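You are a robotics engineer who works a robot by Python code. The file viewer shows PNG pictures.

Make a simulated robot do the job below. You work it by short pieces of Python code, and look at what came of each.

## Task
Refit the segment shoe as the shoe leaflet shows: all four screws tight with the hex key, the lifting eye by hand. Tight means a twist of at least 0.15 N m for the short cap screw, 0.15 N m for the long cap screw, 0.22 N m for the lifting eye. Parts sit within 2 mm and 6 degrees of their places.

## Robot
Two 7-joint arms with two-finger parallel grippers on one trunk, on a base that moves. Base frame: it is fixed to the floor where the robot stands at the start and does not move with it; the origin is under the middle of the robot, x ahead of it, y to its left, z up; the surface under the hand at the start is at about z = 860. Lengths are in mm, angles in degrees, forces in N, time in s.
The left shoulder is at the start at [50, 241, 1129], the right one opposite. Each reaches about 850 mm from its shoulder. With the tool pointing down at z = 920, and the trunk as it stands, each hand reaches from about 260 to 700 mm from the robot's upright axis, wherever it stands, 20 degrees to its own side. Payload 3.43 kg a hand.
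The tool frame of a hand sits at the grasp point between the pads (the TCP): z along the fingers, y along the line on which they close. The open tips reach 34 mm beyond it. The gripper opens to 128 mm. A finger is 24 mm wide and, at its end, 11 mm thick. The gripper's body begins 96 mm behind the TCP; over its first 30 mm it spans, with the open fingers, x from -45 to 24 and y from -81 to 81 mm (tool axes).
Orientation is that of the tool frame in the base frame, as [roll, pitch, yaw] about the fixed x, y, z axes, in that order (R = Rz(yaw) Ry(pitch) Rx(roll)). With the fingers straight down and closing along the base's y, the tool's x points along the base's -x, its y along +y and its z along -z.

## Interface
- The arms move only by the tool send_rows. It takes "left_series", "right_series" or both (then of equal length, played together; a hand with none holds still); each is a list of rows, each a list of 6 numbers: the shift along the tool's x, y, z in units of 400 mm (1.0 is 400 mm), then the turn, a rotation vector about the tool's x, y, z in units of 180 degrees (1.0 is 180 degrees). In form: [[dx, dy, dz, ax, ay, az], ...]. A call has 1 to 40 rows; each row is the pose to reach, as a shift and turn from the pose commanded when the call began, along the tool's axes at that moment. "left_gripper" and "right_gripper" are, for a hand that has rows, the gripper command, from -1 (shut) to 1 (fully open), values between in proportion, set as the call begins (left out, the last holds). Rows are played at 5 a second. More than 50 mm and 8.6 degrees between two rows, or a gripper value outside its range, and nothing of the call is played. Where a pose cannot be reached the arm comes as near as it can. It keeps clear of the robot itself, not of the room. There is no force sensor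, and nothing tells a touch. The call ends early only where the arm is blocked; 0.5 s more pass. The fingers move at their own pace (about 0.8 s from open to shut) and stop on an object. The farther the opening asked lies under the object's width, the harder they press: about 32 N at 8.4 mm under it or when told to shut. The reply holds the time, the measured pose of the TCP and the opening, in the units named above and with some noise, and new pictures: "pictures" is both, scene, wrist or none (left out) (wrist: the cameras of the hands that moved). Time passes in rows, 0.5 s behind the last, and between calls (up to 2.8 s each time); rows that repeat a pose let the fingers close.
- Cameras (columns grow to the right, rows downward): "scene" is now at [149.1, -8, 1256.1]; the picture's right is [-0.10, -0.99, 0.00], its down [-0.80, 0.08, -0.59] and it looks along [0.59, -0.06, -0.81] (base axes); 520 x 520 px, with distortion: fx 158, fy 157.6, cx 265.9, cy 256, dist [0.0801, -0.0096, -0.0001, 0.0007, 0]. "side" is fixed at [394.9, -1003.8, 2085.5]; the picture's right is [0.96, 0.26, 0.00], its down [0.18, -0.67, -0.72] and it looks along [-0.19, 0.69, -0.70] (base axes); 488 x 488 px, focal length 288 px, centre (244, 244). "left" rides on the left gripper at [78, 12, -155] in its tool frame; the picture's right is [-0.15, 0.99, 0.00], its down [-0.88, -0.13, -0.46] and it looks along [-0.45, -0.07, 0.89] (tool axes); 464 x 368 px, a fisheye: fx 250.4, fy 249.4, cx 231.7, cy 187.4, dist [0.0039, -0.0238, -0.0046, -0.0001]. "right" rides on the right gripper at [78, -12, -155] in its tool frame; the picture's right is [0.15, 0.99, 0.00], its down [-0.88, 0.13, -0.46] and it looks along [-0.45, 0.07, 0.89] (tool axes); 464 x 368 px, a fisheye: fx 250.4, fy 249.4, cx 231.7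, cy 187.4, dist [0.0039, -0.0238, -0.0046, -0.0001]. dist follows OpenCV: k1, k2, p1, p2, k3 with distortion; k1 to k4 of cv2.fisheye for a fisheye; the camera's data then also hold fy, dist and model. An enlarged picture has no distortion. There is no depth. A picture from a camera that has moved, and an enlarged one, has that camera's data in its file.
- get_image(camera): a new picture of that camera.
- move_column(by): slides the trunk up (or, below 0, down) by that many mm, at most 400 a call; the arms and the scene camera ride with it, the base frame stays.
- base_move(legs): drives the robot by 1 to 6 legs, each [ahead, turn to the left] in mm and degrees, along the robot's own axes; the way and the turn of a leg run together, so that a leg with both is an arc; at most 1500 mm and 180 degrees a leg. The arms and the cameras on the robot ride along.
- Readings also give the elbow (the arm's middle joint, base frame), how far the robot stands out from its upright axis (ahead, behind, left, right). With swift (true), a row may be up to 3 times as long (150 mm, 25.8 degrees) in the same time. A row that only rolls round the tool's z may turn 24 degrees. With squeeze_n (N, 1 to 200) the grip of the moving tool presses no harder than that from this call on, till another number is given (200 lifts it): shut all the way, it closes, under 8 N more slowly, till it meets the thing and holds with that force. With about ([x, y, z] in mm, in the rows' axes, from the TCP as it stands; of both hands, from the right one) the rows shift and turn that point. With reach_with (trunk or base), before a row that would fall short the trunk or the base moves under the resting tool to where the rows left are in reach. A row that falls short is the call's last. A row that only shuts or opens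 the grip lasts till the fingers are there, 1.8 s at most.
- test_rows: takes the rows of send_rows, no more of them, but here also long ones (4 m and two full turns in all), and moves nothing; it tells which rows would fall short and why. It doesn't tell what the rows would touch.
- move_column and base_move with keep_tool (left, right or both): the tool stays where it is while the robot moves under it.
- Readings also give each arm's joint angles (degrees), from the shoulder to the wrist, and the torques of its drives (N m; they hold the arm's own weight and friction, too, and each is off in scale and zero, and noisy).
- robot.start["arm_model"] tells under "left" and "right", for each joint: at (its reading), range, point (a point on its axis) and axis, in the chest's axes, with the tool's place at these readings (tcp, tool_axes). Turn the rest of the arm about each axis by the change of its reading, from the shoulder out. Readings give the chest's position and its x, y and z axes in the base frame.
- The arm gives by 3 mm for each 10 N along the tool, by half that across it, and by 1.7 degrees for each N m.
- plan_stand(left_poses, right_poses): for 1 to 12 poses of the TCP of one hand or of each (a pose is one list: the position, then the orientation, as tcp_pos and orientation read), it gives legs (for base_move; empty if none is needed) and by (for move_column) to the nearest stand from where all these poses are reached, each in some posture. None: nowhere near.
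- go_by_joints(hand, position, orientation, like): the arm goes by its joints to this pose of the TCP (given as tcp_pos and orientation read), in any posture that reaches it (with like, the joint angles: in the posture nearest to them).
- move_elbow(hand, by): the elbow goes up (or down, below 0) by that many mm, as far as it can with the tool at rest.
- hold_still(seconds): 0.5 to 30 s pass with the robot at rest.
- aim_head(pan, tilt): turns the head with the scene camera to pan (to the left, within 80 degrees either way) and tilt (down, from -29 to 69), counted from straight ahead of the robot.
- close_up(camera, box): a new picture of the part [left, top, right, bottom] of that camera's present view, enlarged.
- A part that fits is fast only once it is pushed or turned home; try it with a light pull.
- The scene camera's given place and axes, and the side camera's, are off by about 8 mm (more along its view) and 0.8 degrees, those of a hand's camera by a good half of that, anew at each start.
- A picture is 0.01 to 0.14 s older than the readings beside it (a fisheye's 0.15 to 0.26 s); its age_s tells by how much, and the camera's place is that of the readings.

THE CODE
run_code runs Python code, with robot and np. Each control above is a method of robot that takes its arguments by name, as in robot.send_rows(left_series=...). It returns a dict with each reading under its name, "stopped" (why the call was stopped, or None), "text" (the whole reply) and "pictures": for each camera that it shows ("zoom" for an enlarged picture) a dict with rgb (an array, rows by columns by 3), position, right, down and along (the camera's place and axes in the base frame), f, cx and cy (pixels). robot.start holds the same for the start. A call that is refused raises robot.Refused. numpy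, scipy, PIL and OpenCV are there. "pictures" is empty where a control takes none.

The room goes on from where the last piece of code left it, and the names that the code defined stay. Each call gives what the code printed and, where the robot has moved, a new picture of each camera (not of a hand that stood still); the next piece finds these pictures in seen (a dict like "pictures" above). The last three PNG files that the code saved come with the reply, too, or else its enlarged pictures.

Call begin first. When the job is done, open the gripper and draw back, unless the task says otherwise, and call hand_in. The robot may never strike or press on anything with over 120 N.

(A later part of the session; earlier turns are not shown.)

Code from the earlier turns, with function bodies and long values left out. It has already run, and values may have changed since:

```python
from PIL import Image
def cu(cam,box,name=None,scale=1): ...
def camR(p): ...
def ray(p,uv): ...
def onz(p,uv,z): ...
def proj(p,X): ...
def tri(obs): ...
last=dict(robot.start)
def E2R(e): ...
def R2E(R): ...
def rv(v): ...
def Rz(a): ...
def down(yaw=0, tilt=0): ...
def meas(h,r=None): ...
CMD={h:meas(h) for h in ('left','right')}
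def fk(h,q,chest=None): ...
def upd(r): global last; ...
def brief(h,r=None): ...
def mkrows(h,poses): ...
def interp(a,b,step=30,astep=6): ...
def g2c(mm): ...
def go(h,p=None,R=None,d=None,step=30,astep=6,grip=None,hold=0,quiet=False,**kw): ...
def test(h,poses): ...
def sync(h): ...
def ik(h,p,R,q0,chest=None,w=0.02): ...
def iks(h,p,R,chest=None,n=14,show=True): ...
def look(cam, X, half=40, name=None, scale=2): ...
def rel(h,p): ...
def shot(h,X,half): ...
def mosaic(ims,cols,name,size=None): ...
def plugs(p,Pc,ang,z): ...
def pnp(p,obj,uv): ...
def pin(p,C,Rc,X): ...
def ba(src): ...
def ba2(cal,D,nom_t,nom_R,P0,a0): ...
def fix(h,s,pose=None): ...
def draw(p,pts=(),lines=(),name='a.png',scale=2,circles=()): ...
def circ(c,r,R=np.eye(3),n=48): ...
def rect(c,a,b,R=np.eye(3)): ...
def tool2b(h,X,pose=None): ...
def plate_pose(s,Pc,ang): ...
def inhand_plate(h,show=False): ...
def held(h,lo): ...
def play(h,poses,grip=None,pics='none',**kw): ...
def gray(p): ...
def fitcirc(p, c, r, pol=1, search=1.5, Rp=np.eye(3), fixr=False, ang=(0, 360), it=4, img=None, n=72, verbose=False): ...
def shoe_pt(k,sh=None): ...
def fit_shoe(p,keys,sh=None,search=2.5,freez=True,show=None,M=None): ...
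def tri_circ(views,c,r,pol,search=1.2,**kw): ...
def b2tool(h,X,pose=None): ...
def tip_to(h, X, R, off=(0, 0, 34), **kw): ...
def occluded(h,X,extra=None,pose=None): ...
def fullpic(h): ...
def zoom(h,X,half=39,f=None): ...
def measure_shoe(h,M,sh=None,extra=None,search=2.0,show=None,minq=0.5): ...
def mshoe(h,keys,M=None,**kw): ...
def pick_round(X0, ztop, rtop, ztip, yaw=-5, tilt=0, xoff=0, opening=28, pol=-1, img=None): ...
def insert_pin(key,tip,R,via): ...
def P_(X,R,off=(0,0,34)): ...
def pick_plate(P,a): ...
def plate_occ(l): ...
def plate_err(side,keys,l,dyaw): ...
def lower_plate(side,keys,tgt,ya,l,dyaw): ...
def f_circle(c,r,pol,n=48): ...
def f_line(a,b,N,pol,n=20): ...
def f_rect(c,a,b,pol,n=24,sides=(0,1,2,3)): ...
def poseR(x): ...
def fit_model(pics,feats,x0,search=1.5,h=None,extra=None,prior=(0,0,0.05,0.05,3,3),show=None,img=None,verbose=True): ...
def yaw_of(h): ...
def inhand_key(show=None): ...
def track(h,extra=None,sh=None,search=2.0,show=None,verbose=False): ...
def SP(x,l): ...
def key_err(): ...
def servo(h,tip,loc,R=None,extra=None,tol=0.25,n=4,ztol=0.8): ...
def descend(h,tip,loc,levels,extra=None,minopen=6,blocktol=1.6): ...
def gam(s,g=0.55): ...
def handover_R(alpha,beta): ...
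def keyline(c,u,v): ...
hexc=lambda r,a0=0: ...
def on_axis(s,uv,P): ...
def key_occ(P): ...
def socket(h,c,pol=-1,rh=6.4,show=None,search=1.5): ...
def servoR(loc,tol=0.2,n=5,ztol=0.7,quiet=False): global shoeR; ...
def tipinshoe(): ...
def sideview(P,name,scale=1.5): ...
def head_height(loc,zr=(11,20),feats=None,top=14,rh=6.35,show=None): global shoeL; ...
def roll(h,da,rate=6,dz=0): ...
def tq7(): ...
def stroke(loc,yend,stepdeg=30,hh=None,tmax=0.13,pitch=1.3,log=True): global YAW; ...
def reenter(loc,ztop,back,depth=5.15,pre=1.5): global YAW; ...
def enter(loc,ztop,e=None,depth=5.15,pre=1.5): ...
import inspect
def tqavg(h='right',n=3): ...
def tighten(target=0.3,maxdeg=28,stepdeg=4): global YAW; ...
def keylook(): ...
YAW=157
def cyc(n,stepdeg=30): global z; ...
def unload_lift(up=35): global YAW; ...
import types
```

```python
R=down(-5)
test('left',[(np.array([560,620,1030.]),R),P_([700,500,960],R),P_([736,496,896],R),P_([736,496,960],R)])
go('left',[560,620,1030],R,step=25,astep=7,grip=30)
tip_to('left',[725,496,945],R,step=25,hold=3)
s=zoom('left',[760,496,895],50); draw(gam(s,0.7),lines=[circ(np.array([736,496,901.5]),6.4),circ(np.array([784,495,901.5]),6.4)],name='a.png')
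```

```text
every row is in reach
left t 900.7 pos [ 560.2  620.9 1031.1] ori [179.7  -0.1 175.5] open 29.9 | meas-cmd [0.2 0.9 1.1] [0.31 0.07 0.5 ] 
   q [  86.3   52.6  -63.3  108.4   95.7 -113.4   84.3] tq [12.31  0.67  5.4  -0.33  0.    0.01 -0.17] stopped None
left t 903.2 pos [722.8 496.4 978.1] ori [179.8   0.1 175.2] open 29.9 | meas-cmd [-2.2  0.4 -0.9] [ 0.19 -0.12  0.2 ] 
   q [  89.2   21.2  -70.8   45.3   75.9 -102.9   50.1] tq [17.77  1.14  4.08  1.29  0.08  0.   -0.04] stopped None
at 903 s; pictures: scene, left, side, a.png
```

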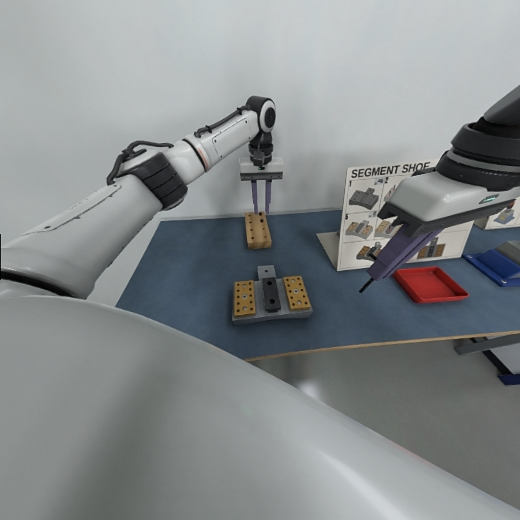

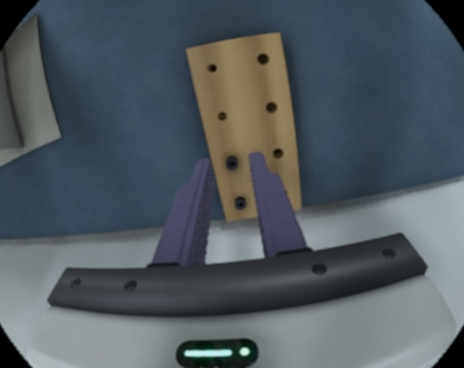

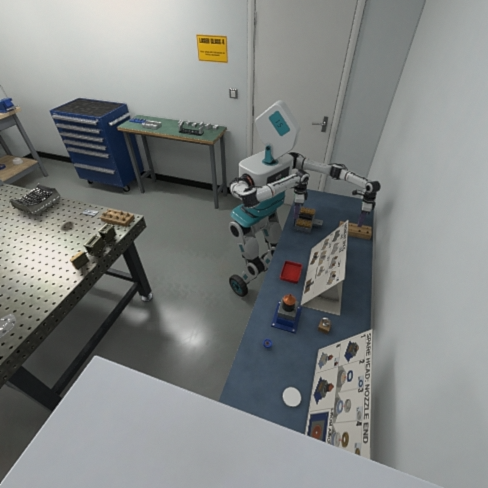

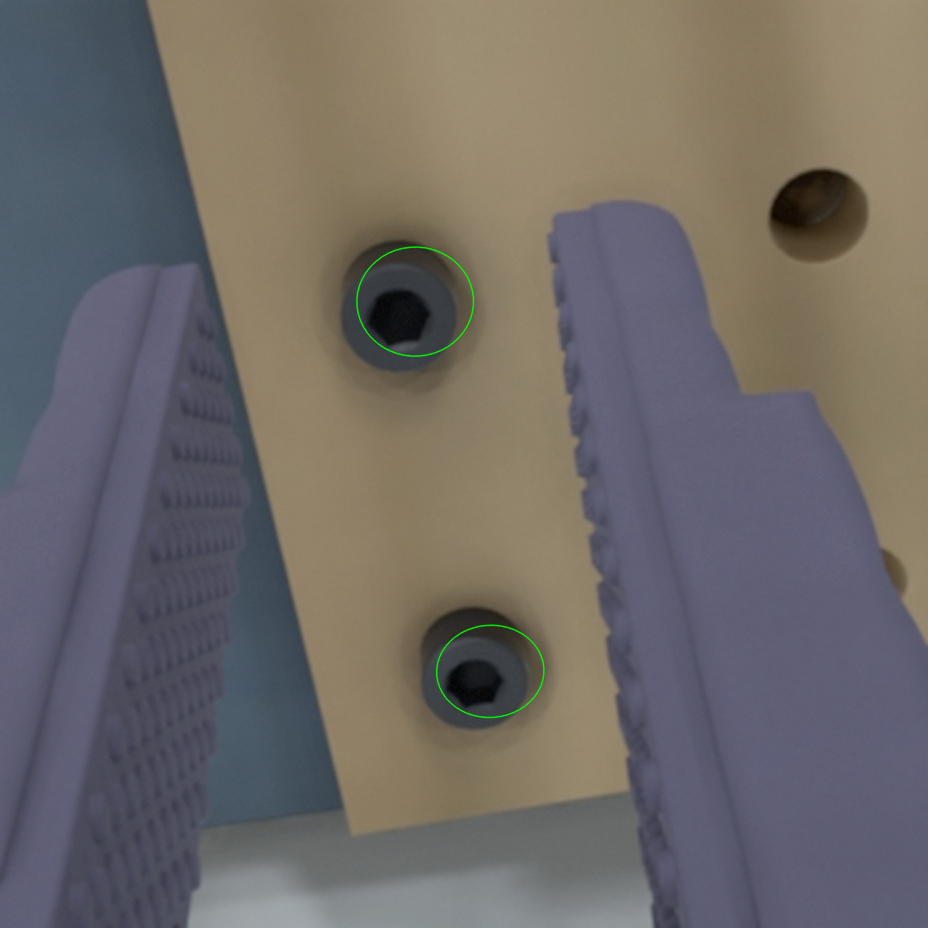

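```python
sA=[zoom('left',[738,494,901.5]),zoom('left',[786,493,901.5])]
tip_to('left',[725,536,950],R,step=20,hold=3,grip=100,quiet=True)
sB=[zoom('left',[738,494,901.5]),zoom('left',[786,493,901.5])]
ims=[]
for i,c0 in enumerate(([738,494,901.5],[786,493,901.5])):
    obs=[]
    for s in (sA[i],sB[i]):
        az=np.degrees(np.arctan2(*(np.array(c0)-s['position'])[1::-1]))
        c,r,q=fitcirc(s,c0,6.45,1,1.6,ang=(az-85,az+85),fixr=True,verbose=True)
        obs.append((s,proj(s,c))); im=draw(gam(s,0.6),lines=[circ(c,r)],name=None,scale=2); u=(proj(s,c)*2).astype(int); ims.append(im[u[1]-150:u[1]+150,u[0]-150:u[0]+150])
    print(tri(obs))
Image.fromarray(np.hstack(ims)).save('a.png')
```

```text
circle [737.49 493.89 901.5 ] r 6.45 inl 0.97
circle [735.94 494.62 901.5 ] r 6.45 inl 0.97
(array([737.92, 493.7 , 898.37]), [array([-0.48, -4.32]), array([0.51, 4.09])])
circle [785.3  492.88 901.5 ] r 6.45 inl 0.96
circle [783.85 493.54 901.5 ] r 6.45 inl 0.96
(array([786.05, 492.74, 899.  ]), [array([-0.29, -3.45]), array([0.24, 3.3 ])])
at 905 s; pictures: scene, left, side, a.png
```

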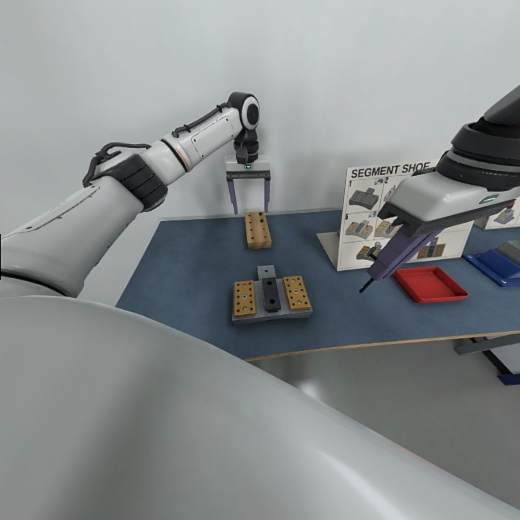

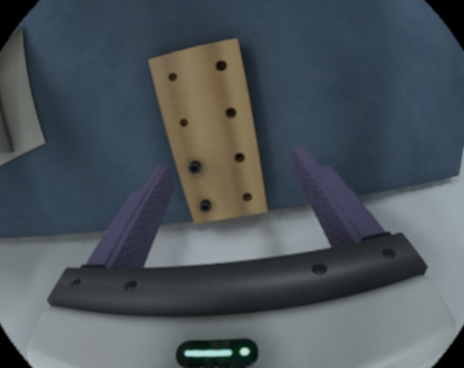

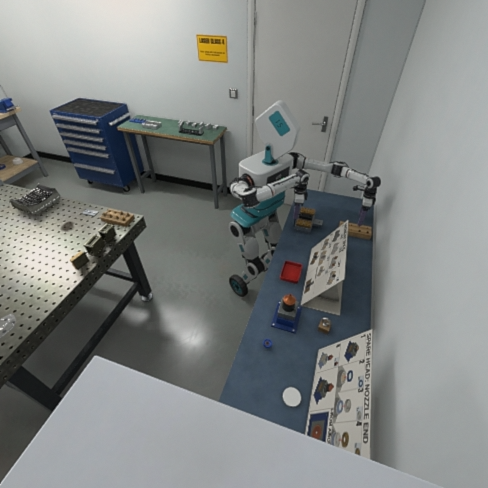

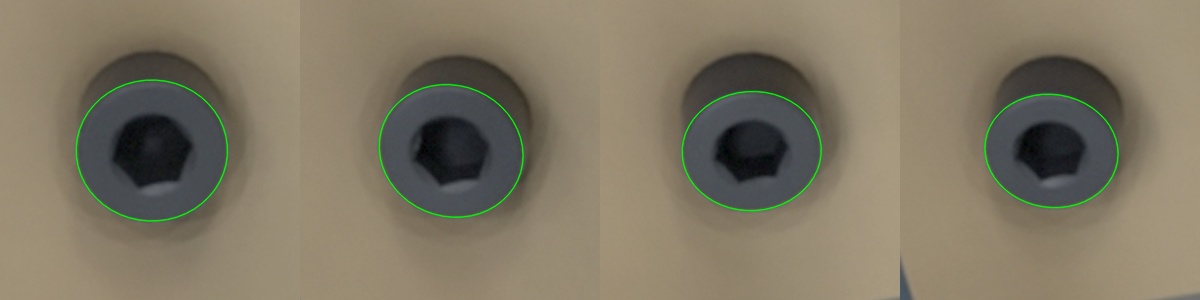

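```python
def pick_black(X0,ztop=901.5,ztip=895.7,yaw=-5,tilt=0,xoff=0,opening=30):
    R=down(yaw,tilt); off=np.array([xoff,0.3,34.]); c=np.array([X0[0],X0[1],ztop])
    tip_to('left',[X0[0],X0[1],ztop+25],R,off=off,grip=opening,quiet=True,step=15,astep=4)
    tip_to('left',[X0[0],X0[1],ztop+6],R,off=off,step=8,hold=3,quiet=True)
    for k,(zz,sr) in enumerate(((ztip+3,2.2),(ztip,1.0))):
        s=zoom('left',c); az=np.degrees(np.arctan2(*(c-s['position'])[1::-1]))
        c,r,q=fitcirc(s,c,6.45,1,sr,ang=(az-85,az+85),fixr=True,verbose=True)
        draw(gam(s,0.7),lines=[circ(c,r)],name='a.png',scale=1)
        if q<0.6: raise Exception('bad fit')
        tip_to('left',[c[0],c[1],zz],R,off=off,step=3,hold=2,quiet=(k==0))
    s=zoom('left',c); c,r,q=fitcirc(s,c,6.45,1,1.2,ang=(az-85,az+85),fixr=True,verbose=True); print('head in tool',b2tool('left',c))
    go('left',grip=0,hold=4);held('left',9)
    return c,R
c,R=pick_black([737,494])
hd=b2tool('left',c)
go('left',d=[0,0,12],step=2,hold=1); held('left',9)
s=zoom('left',c); draw(gam(s,0.7),name='b.png',scale=1.5,lines=[circ(tool2b('left',hd),6.45)])
```

```text
circle [736.63 493.45 901.5 ] r 6.45 inl 0.38
Traceback (most recent call last):
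  File "code124", line 14, in <module>
    c,R=pick_black([737,494])
        ~~~~~~~~~~^^^^^^^^^^^
  File "code124", line 9, in pick_black
    if q<0.6: raise Exception('bad fit')
              ^^^^^^^^^^^^^^^^^^^^^^^^^^
Exception: bad fit
at 907 s; pictures: scene, left, side, a.png
```

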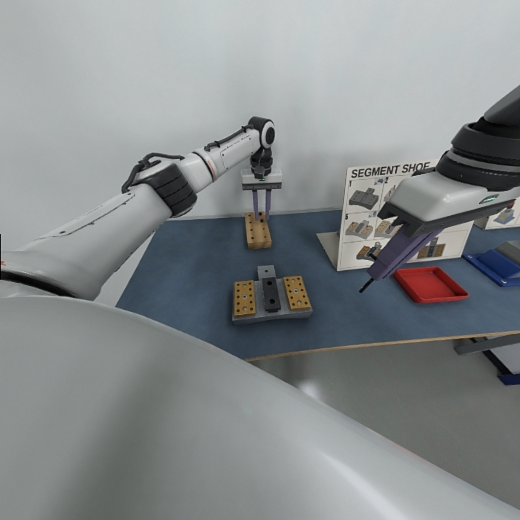

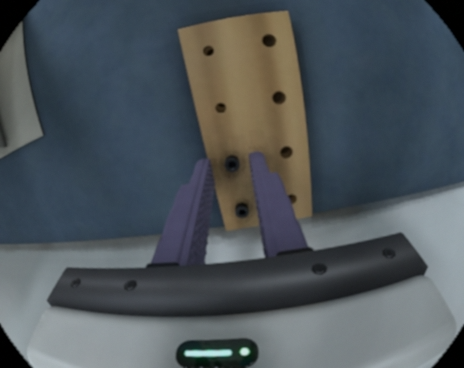

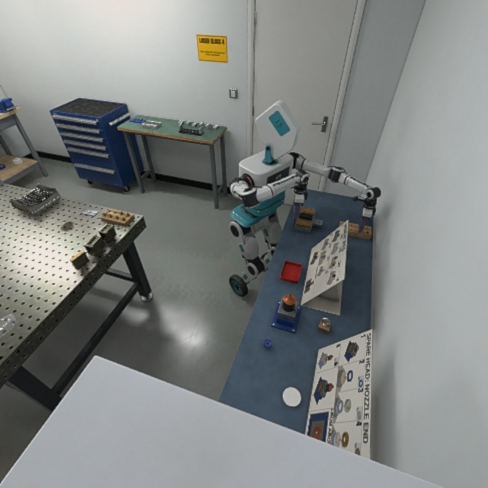

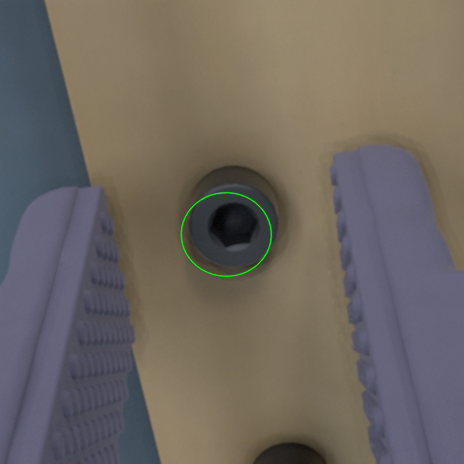

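```python
def warm(s):
    f=s['rgb'].astype(float); return 255*(f[...,0]-f[...,2])/(f.sum(-1)+20)*3
def fit_black(c,sr,name='a.png'):
    s=zoom('left',c); az=np.degrees(np.arctan2(*(c-s['position'])[1::-1]))
    c,r,q=fitcirc(s,c,6.45,1,sr,ang=(az-85,az+85),fixr=True,verbose=True,img=warm(s))
    draw(gam(s,0.7),lines=[circ(c,r)],name=name,scale=1)
    if q<0.5: raise Exception('bad fit')
    return c
def pick_black(X0,ztop=901.5,ztip=895.7,yaw=-5,tilt=0,xoff=0,opening=30,approach=True):
    R=down(yaw,tilt); off=np.array([xoff,0.3,34.]); c=np.array([X0[0],X0[1],ztop])
    if approach:
        tip_to('left',[X0[0],X0[1],ztop+25],R,off=off,grip=opening,quiet=True,step=15,astep=4)
        tip_to('left',[X0[0],X0[1],ztop+6],R,off=off,step=8,hold=3,quiet=True)
    for k,(zz,sr) in enumerate(((ztip+3,2.5),(ztip,1.5))):
        c=fit_black(c,sr)
        tip_to('left',[c[0],c[1],zz],R,off=off,step=3,hold=2,quiet=(k==0))
    c=fit_black(c,1.5); print('head in tool',b2tool('left',c))
    go('left',grip=0,hold=4);held('left',9)
    return c,R
c,R=pick_black([736,494.3],approach=False)
hd=b2tool('left',c)
go('left',d=[0,0,12],step=2,hold=1); held('left',9)
s=zoom('left',c); draw(gam(s,0.7),name='b.png',scale=1.5,lines=[circ(tool2b('left',hd),6.45)])
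```

```text
circle [735.45 494.75 901.5 ] r 6.45 inl 0.96
circle [736.29 494.31 901.5 ] r 6.45 inl 0.96
left t 909.0 pos [736.1 493.1 930.4] ori [179.9  -0.2 175.2] open 30.4 | meas-cmd [-0.17 -0.91  0.7 ] [0.12 0.19 0.2 ] 
   q [ 85.   18.9 -70.4  39.4  73.  -97.8  46.2] tq [18.26  0.97  3.49  1.47  0.09 -0.05 -0.08] stopped None
circle [735.37 494.54 901.5 ] r 6.45 inl 0.92
head in tool [ 0.94  0.45 28.2 ]
left t 910.6 pos [736.1 493.  930.3] ori [179.9  -0.2 175.2] open 11.8 | meas-cmd [-0.17 -1.01  0.6 ] [0.12 0.19 0.2 ] 
   q [ 85.   18.9 -70.4  39.4  73.  -97.8  46.2] tq [18.61  0.98  3.67  1.32  0.07 -0.1  -0.1 ] stopped None
left t 912.1 pos [736.2 493.1 943.4] ori [179.9  -0.2 175.2] open 11.8 | meas-cmd [-0.07 -0.91  1.7 ] [0.12 0.19 0.2 ] 
   q [ 86.2  18.6 -70.   39.   73.  -99.   46.1] tq [19.06  0.45  3.66  1.12  0.11 -0.11 -0.12] stopped None
at 912 s; pictures: scene, left, side, a.png, b.png
```

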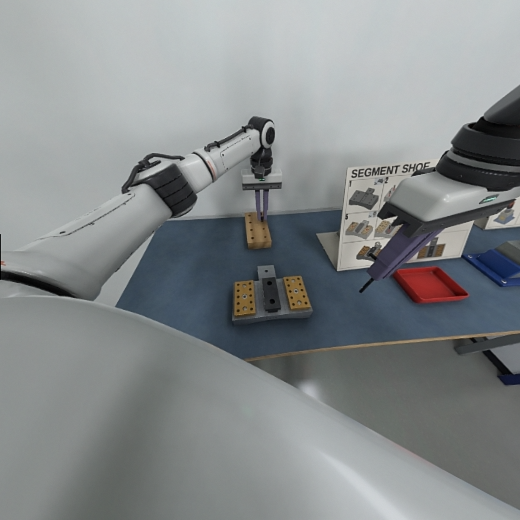

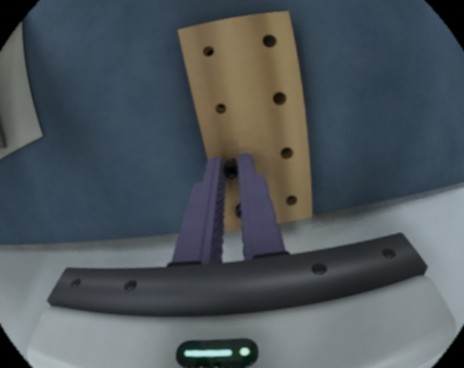

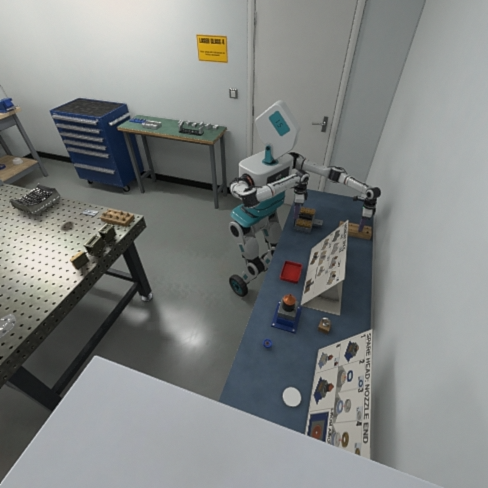

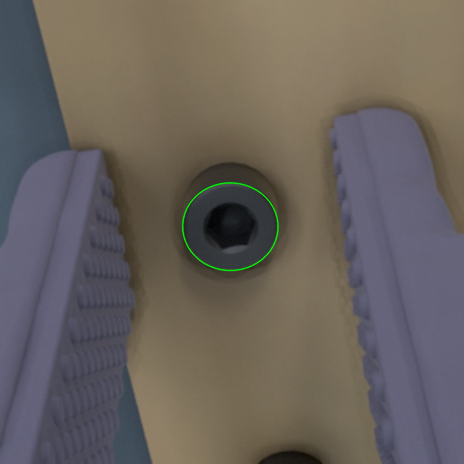

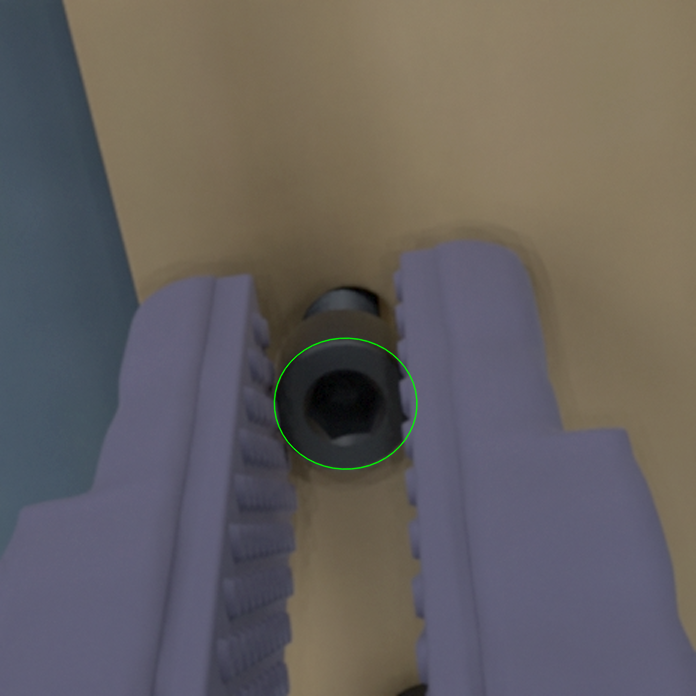

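```python
go('left',d=[0,0,28],step=3,hold=1); held('left',9)
go('left',d=[0,0,25],step=10,hold=1,quiet=True); held('left',9)
go('left',[500,560,1010],step=20,hold=3); held('left',9)
s=zoom('left',tool2b('left',[0,0,45]))
sr=zoom('right',tool2b('left',[0,0,45]))
Rt=CMD['left'][1]
L=[circ(tool2b('left',hd),6.45,Rt)]+[circ(tool2b('left',hd+[0,0,zz]),4,Rt) for zz in (28,33,38)]
draw(gam(s,0.6),name='a.png',scale=2,lines=L)
draw(gam(sr,0.6),name='b.png',scale=1.5)
print(b2tool('left',sr['position']))
```

```text
left t 914.4 pos [735.9 494.3 970.4] ori [179.9  -0.2 175.2] open 11.8 | meas-cmd [-0.37  0.29  0.7 ] [0.12 0.19 0.2 ] 
   q [  88.9   18.   -69.2   37.8   73.  -101.6   45.5] tq [18.76  0.4   3.43  1.16  0.05 -0.14 -0.14] stopped None
left t 918.6 pos [ 500.4  559.2 1010.8] ori [180.   -0.1 175.2] open 11.8 | meas-cmd [ 0.4 -0.8  0.8] [0.01 0.1  0.2 ] 
   q [  79.5   39.5  -59.2  112.6   91.8 -115.3   98.9] tq [12.77  1.5   5.24  0.21  0.04 -0.03 -0.14] stopped None
[ 215.71 -266.37 -225.32]
at 919 s; pictures: scene, left, side, a.png, b.png
```

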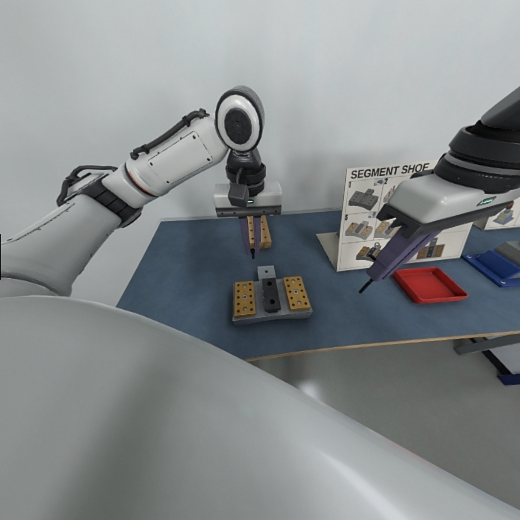

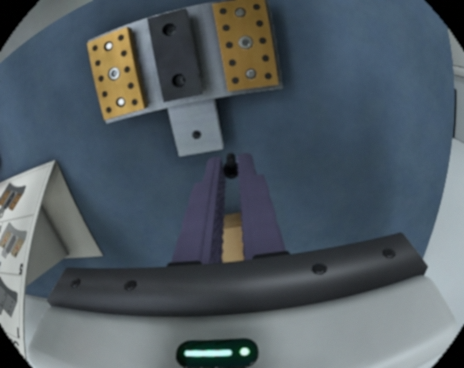

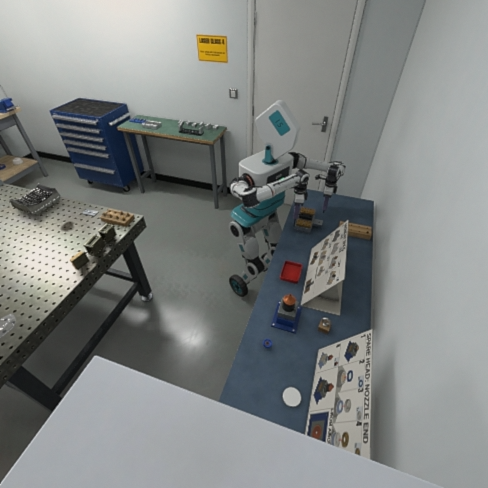

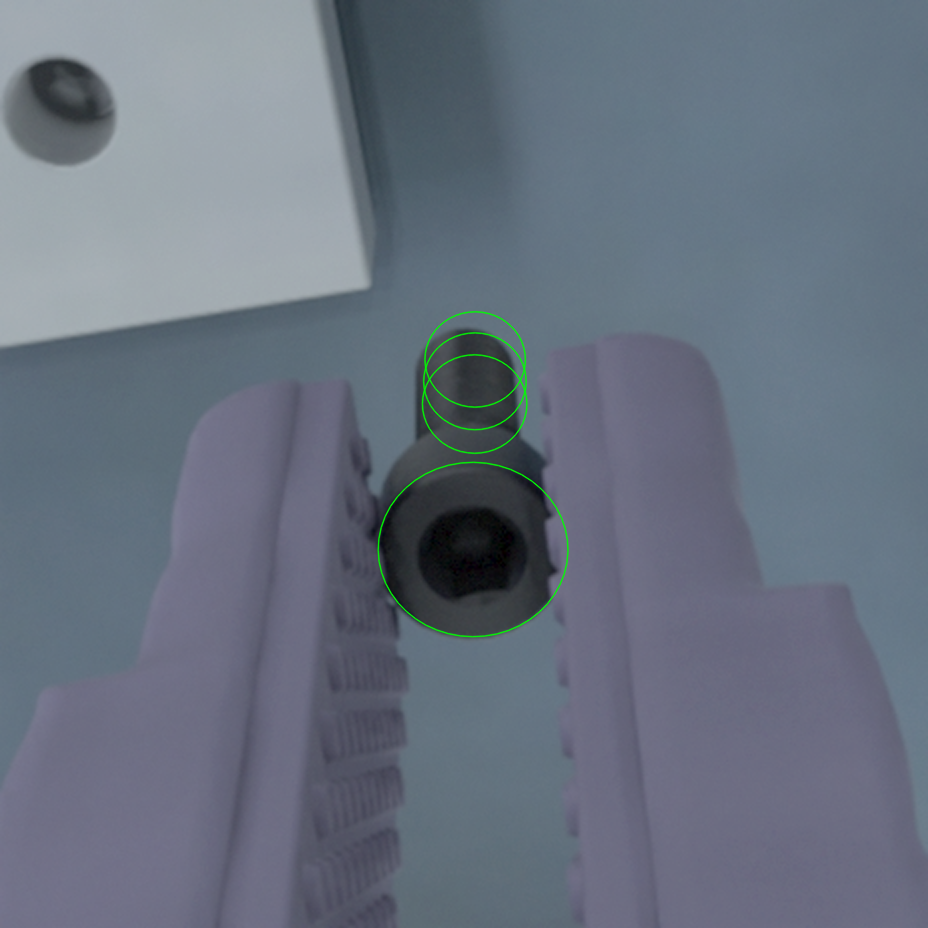

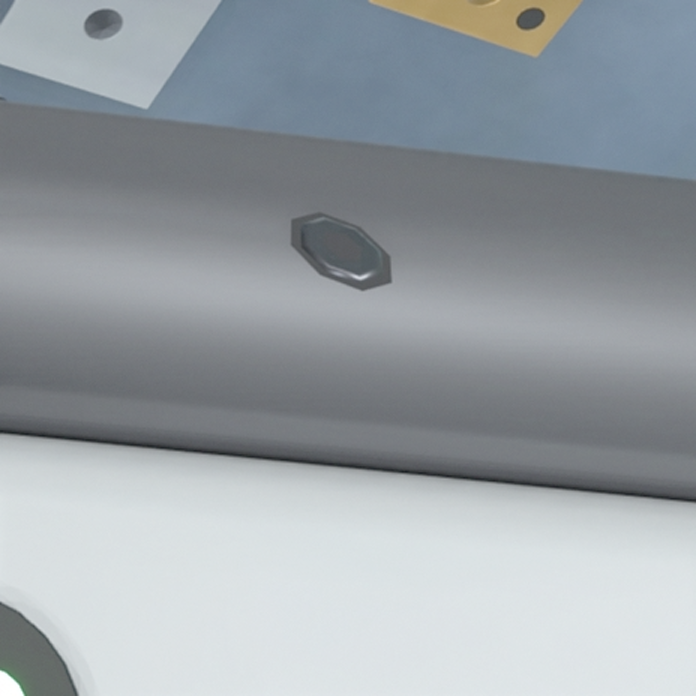

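```python
go('left',[440,551,1080],step=20,quiet=True); roll('left',-85,12); go('left',hold=3); held('left',9)
f=robot.get_image(camera='scene')['pictures']['scene']
P=tool2b('left',[0,0,40]); u=proj(f,P); print(u,f['position'])
p=cu('scene',[int(u[0]-22),int(u[1]-22),int(u[0]+22),int(u[1]+22)])
Rt=CMD['left'][1]
L=[np.array([tool2b('left',hd+[dx,0,0]),tool2b('left',hd+[dx,0,34])]) for dx in (-4,4)]+[np.array([tool2b('left',[dx,-6,0]),tool2b('left',[dx,-6,36])]) for dx in (-12,12)]
draw(gam(p,0.6),lines=L,name='a.png',scale=2)
```

```text
left t 923.0 pos [ 440.3  550.2 1081.6] ori [-180.    -0.1   90.2] open 11.8 | meas-cmd [ 0.3 -0.8  1.6] [0.1 0.  0.2] 
   q [ 110.4   38.4  -81.2  114.4  114.  -102.4   22.5] tq [12.05  0.08  5.2  -1.77  0.06 -0.07 -0.08] stopped None
[257.14 254.17] [ 209.6  574.2 1289.6]
at 923 s; pictures: scene, left, side, a.png
```

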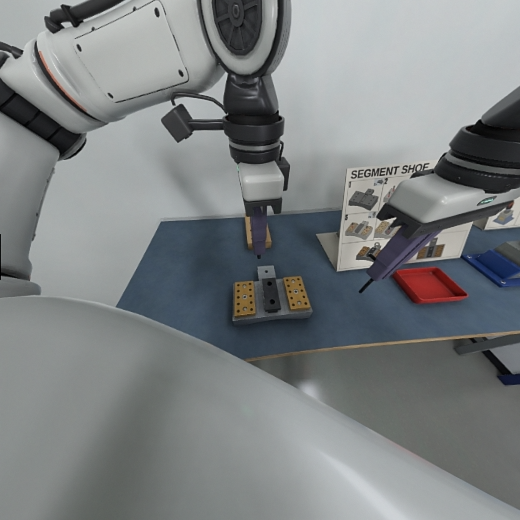

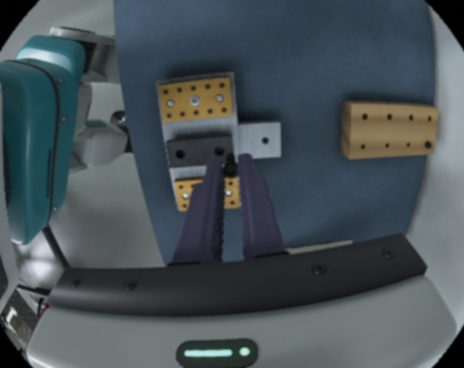

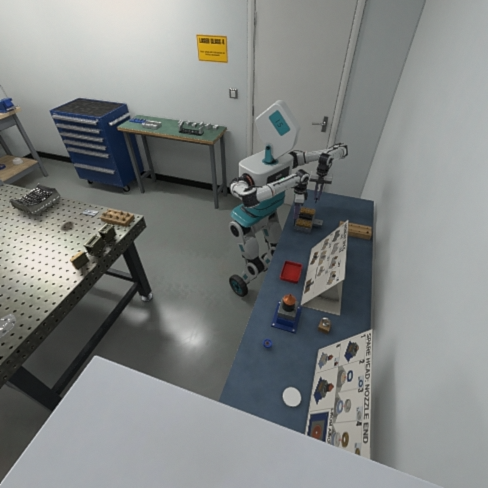

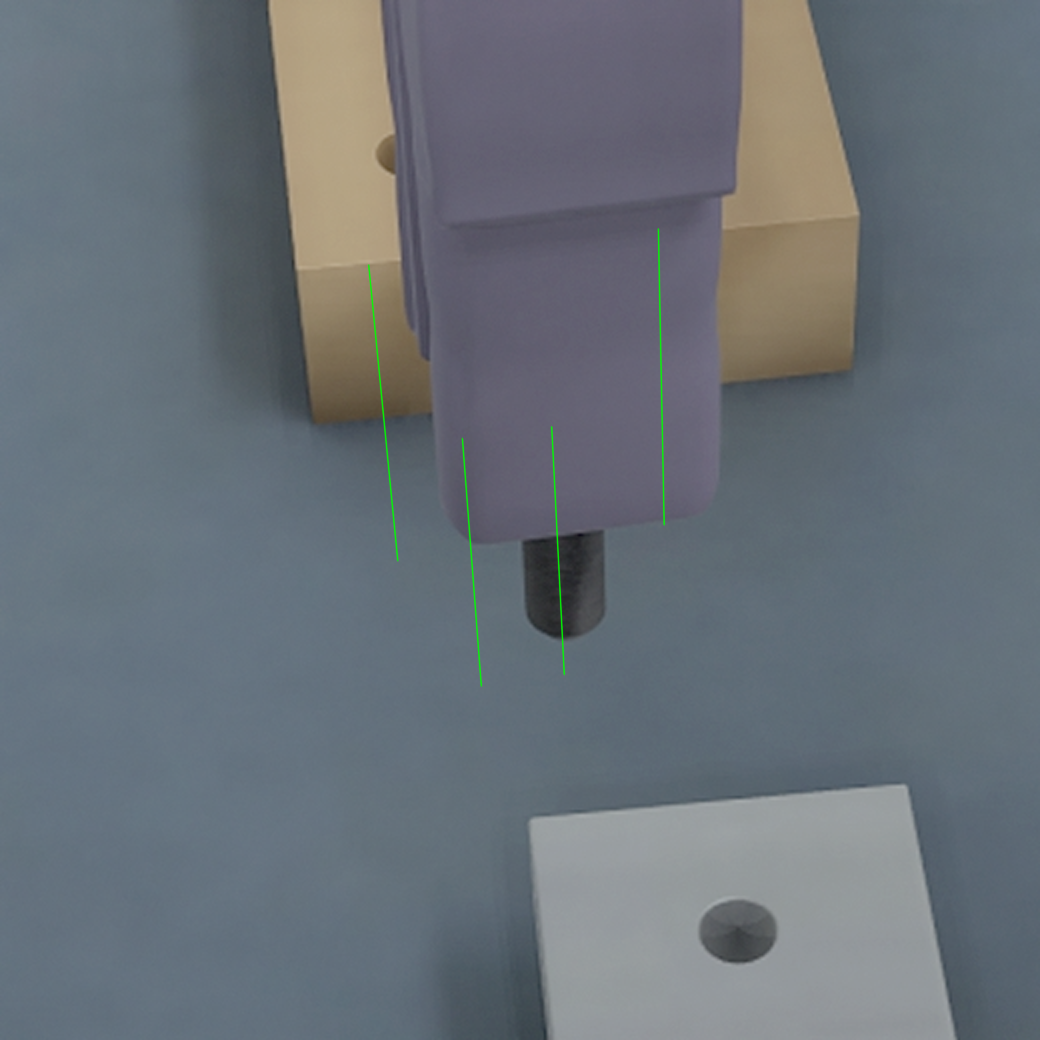

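```python
roll('left',85,12)
tipS=np.array([0.8,-0.25,62.2]); R=CMD['left'][1]
locB=[25.8,0.1]
tip_to('left',shoe_pt([26,0,45]),R,off=tipS,step=20,hold=2); held('left',9)
x=track('left',search=3,verbose=True); shoe=x[:4].copy()
x,e=servo('left',tipS,[locB[0],locB[1],26],tol=0.3)
s=zoom('left',SP(x,[26,0,23]),39)
draw(gam(s,0.5),lines=[circ(SP(x,[25.63,0.16,23.3]),6.85),circ(tool2b('left',tipS),4),circ(tool2b('left',hd),6.45)],name='a.png',scale=2)
```

```text
left t 926.2 pos [ 422.3  527.2 1008.5] ori [-180.    -0.1  174.9] open 11.8 | meas-cmd [ 1.01 -0.8   0.5 ] [ 0.01  0.1  -0.1 ] 
   q [113.5  34.7 -97.4 118.6 110.  -86.4 109.4] tq [11.7   0.65  5.4  -1.95 -0.03  0.04 -0.15] stopped None
fit [393.68 528.23 900.57  -2.5   -0.53  -0.45] n 480 med 0.059 | per feat -0.02(24) -0.02(24) -0.02(24) -0.06(24) -0.02(24) -0.00(24) -0.02(24) -0.02(24) -0.06(24) -0.02(24) 0.02(24) -0.02(24) 0.02(24) -0.02(24) -0.02(24) -0.02(24) -0.02(24) -0.02(24) -0.08(24) -0.04(24)
  shoe [393.76 528.26 900.44  -2.48  -0.66  -0.56] err [ -1.18  -0.28 -19.1 ]
  shoe [394.64 528.74 899.99  -2.55  -0.51  -0.54] err [ 0.88  0.39 -0.45]
  shoe [394.37 529.38 900.52  -2.55  -0.47  -0.6 ] err [-0.12  0.69  0.47]
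  shoe [394.62 529.88 900.16  -2.53  -0.58  -0.54] err [ 0.25  0.7  -0.29]
  shoe [394.64 529.34 900.14  -2.53  -0.51  -0.41] err [ 0.13 -0.43 -0.14]
at 930 s; pictures: scene, left, side, a.png
```

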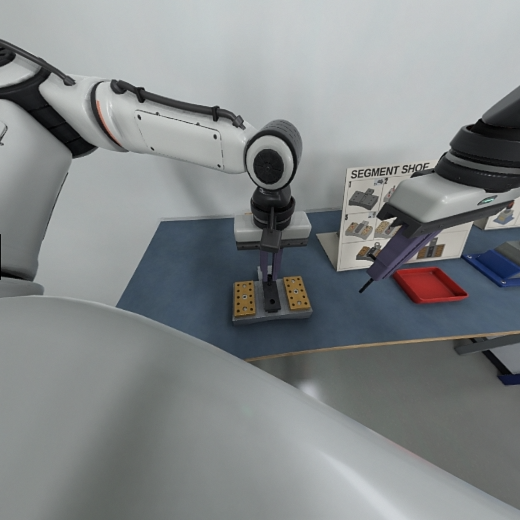

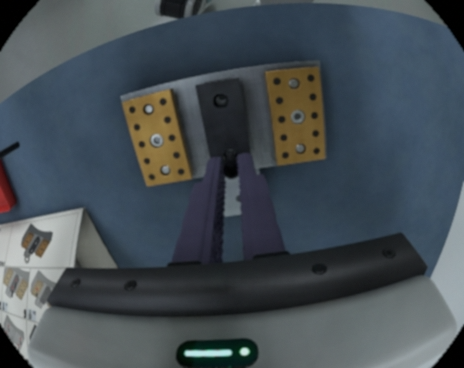

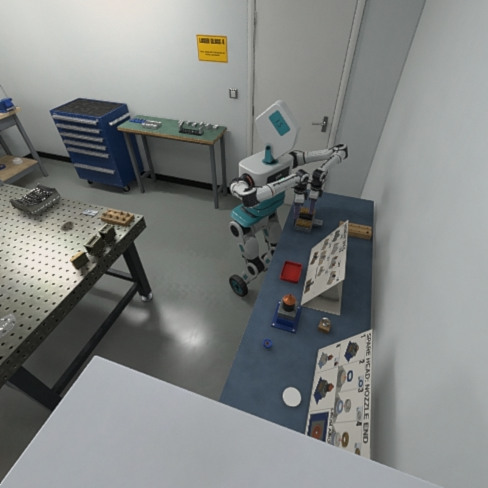

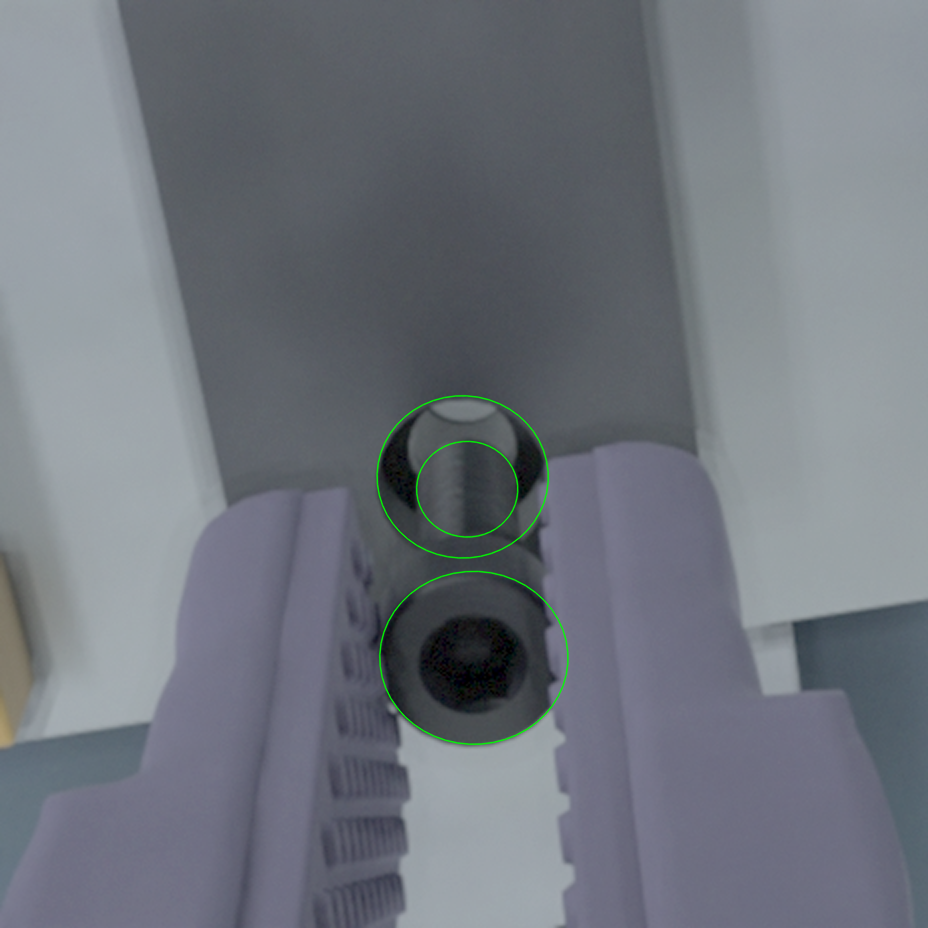

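```python
x,e=servo('left',tipS,[locB[0],locB[1],17],tol=0.3,n=3)
ok=descend('left',tipS,locB,[13,10,5,0.5],minopen=9); print(ok)
s=zoom('left',SP(x,[26,0,23]),39); x=track('left')
draw(gam(s,0.5),lines=[circ(SP(x,[25.63,0.16,23.3]),6.85),circ(tool2b('left',hd),6.45)],name='a.png',scale=2)
```

```text
shoe [394.64 529.34 900.14  -2.53  -0.52  -0.4 ] err [ 0.2  -0.51 -9.14]
  shoe [394.27 529.26 899.71  -2.54  -0.44  -0.46] err [-0.39 -0.11 -0.41]
  shoe [394.3  529.23 899.51  -2.54  -0.54  -0.57] err [-0.08 -0.02 -0.23]
left t 932.3 pos [420.5 527.6 976.2] ori [179.9  -0.1 174.9] open 11.8 | meas-cmd [-0.31 -0.95  1.23] [ 0.11  0.09 -0.1 ] 
   q [110.1  34.5 -99.7 120.5 105.4 -83.4 111. ] tq [11.88  0.81  5.37 -1.15  0.06 -0.04 -0.1 ] stopped None
  tip in shoe [25.03  0.39 12.62] lag -0.38
left t 933.2 pos [419.8 526.7 972.6] ori [179.9  -0.1 174.9] open 11.8 | meas-cmd [-1.01 -1.85  0.63] [ 0.11  0.09 -0.1 ] 
   q [ 109.8   34.5 -100.   120.6  104.9  -83.1  111.1] tq [12.19  0.61  5.42 -1.24  0.1  -0.04 -0.11] stopped None
  tip in shoe [25.27  0.4   9.46] lag -0.54
left t 934.5 pos [421.1 526.7 969.1] ori [179.9  -0.2 174.9] open 11.8 | meas-cmd [ 0.29 -1.85  2.13] [ 0.12  0.19 -0.1 ] 
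   q [ 109.3   34.5 -100.3  120.8  104.2  -82.7  111.3] tq [12.28  0.9   5.39 -1.33  0.09 -0.08 -0.09] stopped None
  tip in shoe [24.76  0.39  4.46] lag -0.54
left t 935.6 pos [421.1 527.6 963.9] ori [179.9  -0.2 175. ] open 11.8 | meas-cmd [ 0.29 -0.95  1.43] [ 0.12  0.19 -0.  ] 
   q [ 108.8   34.6 -100.7  121.1  103.6  -82.3  111.5] tq [12.12  0.29  5.42 -1.12  0.11 -0.08 -0.1 ] stopped None
  tip in shoe [25.    1.2   0.22] lag -0.28
True
at 936 s; pictures: scene, left, side, a.png
```

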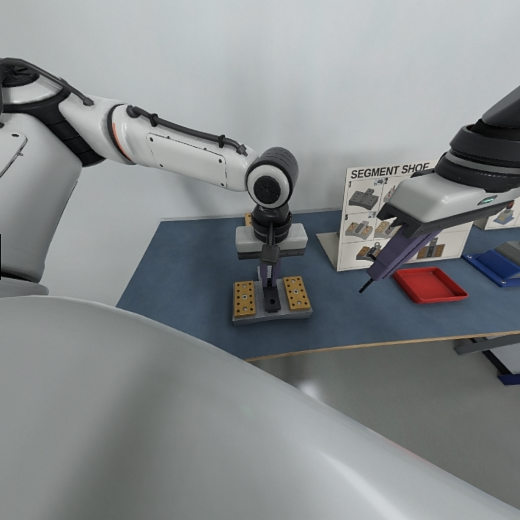

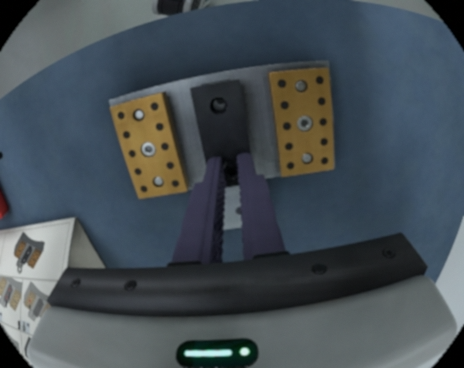

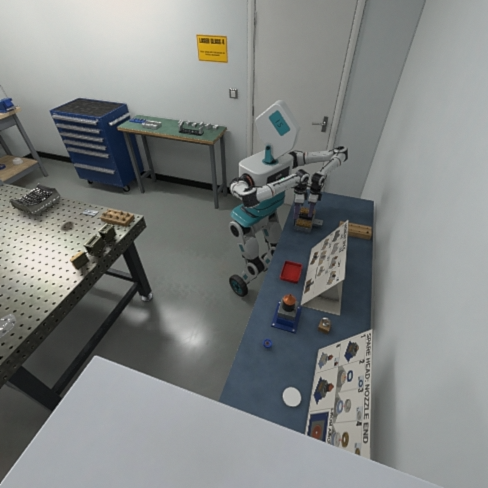

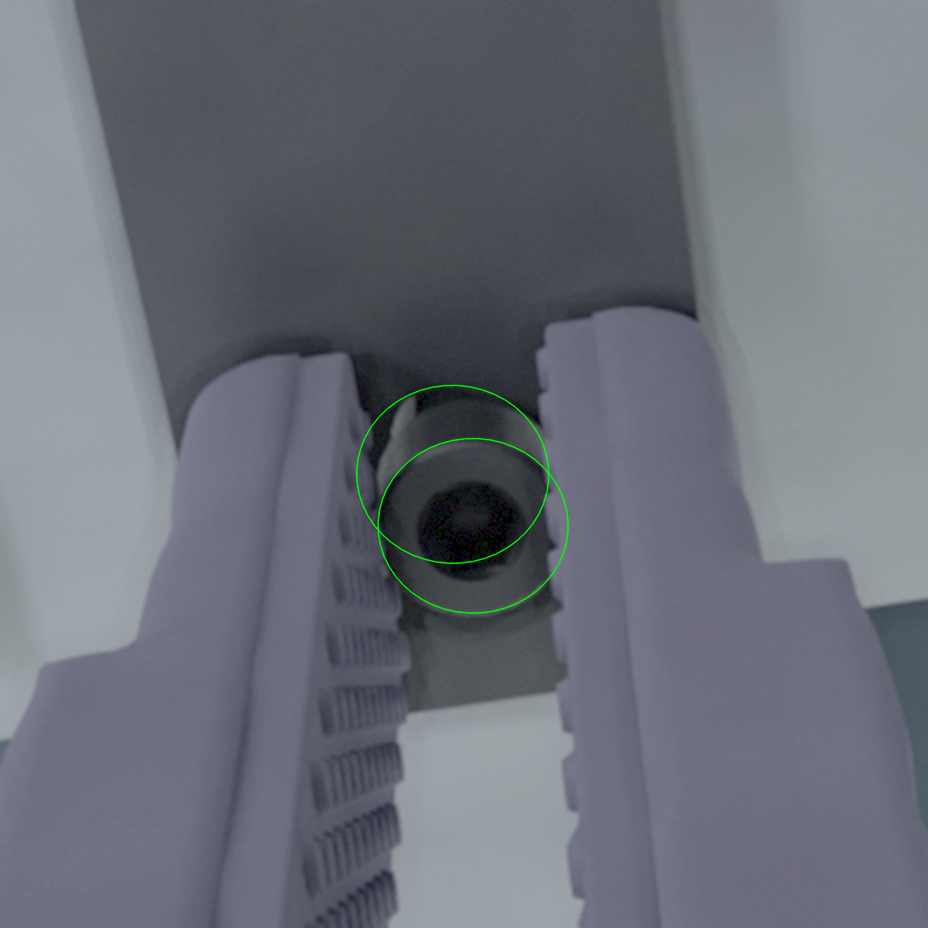

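```python
midS=np.array([0.75,0.15,40.])   # point on the screw axis, 11.8 below the head top
x,e=servo('left',midS,[25.7,0.15,21.3],tol=0.3,n=3,ztol=0.6)
go('left',grip=26,hold=5)
go('left',d=[0,0,25],step=6,hold=2,quiet=True)
x=track('left')
s=zoom('left',SP(x,[26,0,26]),39)
draw(gam(s,0.5),lines=[circ(SP(x,[25.63,0.16,23.3]),6.85),circ(SP(x,[25.8,0.1,27.2]),6.45)],name='a.png',scale=2)
```

```text
shoe [394.92 528.26 899.84  -2.56  -0.43  -0.45] err [ 0.36 -1.34 -1.12]
  shoe [394.56 528.75 900.25  -2.54  -0.45  -0.45] err [-0.36  0.51  0.42]
  shoe [394.55 528.94 900.38  -2.54  -0.43  -0.43] err [-0.08  0.28  0.2 ]
left t 938.8 pos [420.9 526.2 962. ] ori [179.9  -0.2 174.9] open 26.1 | meas-cmd [ 0.02 -1.42  0.32] [ 0.12  0.19 -0.1 ] 
   q [ 108.6   34.3 -100.8  120.8  103.4  -82.2  111.4] tq [12.25  0.48  5.37 -1.17  0.11 -0.05 -0.11] stopped None
at 940 s; pictures: scene, left, side, a.png
```

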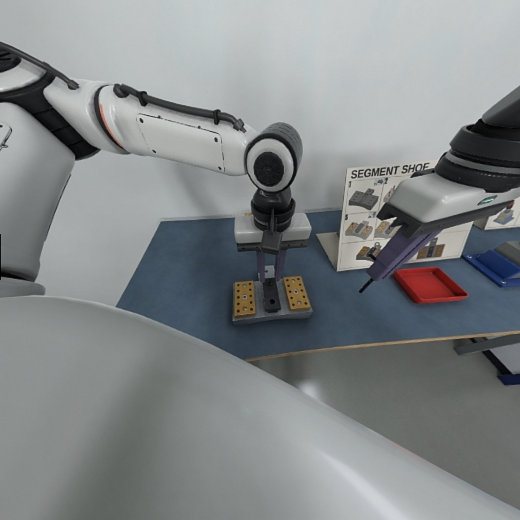

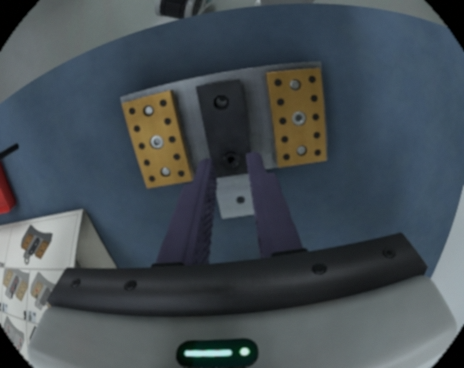

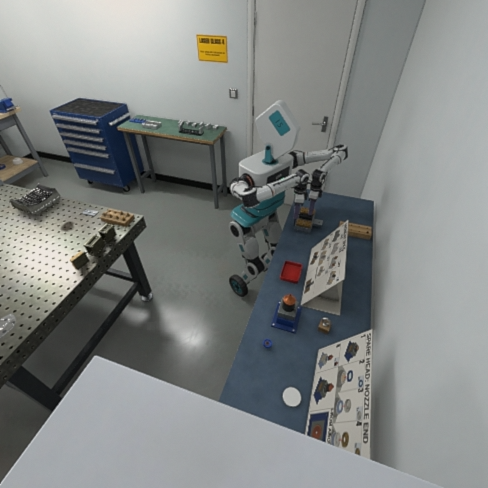

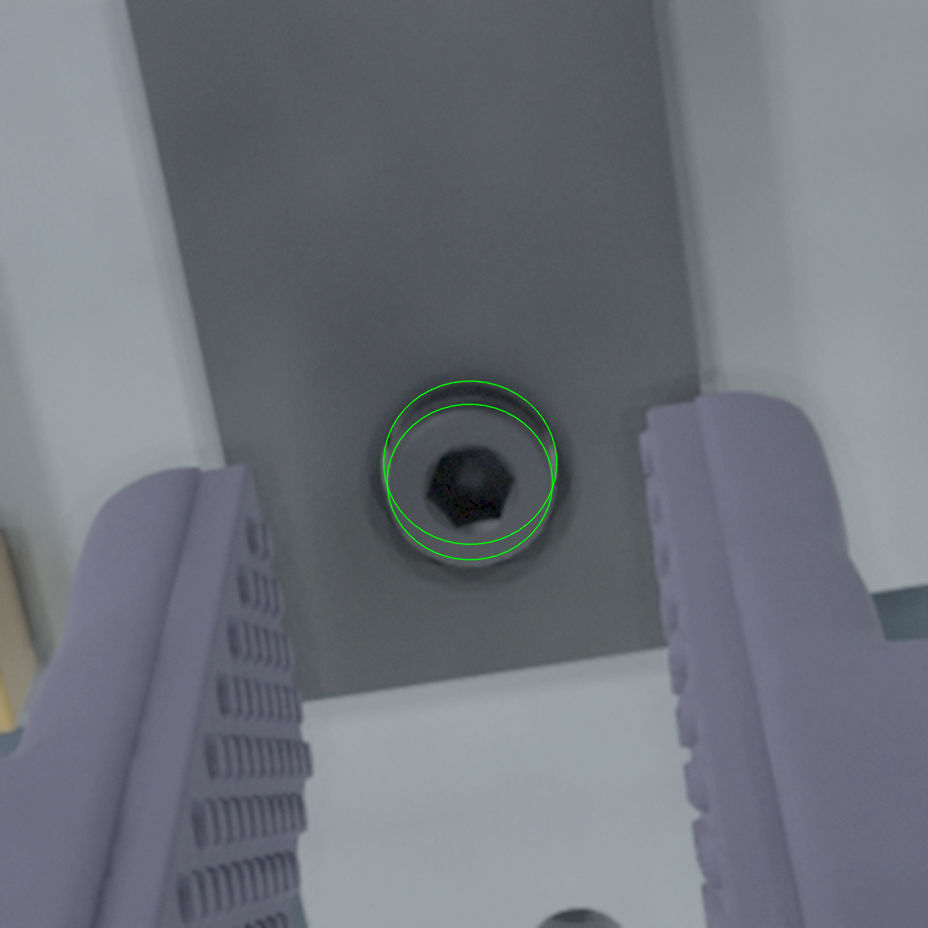

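```python
go('left',d=[0,0,50],step=20,quiet=True)
R2=down(-3,-10); off=np.array([4,0.3,34.]); print(R2)
for xx in (-12,12): print(xx,R2@(np.array([xx,0,36])-off))
print('body',R2@(np.array([-45,0,-96])-off),R2@(np.array([-45,0,-126])-off))
test('left',[P_([600,520,990],down(-4,-5),off),P_([760,494,950],R2,off),P_([785,493,897],R2,off),P_([785,493,955],R2,off)])
```

```text
[[-0.98  0.05  0.17]
 [ 0.05  1.   -0.01]
 [-0.17  0.   -0.98]]
-12 [16.07 -1.14  0.81]
12 [-7.54  0.09 -3.36]
body [ 25.63  -1.64 136.53] [ 20.43  -1.37 166.08]
every row is in reach
at 941 s; pictures: scene, left, side
```

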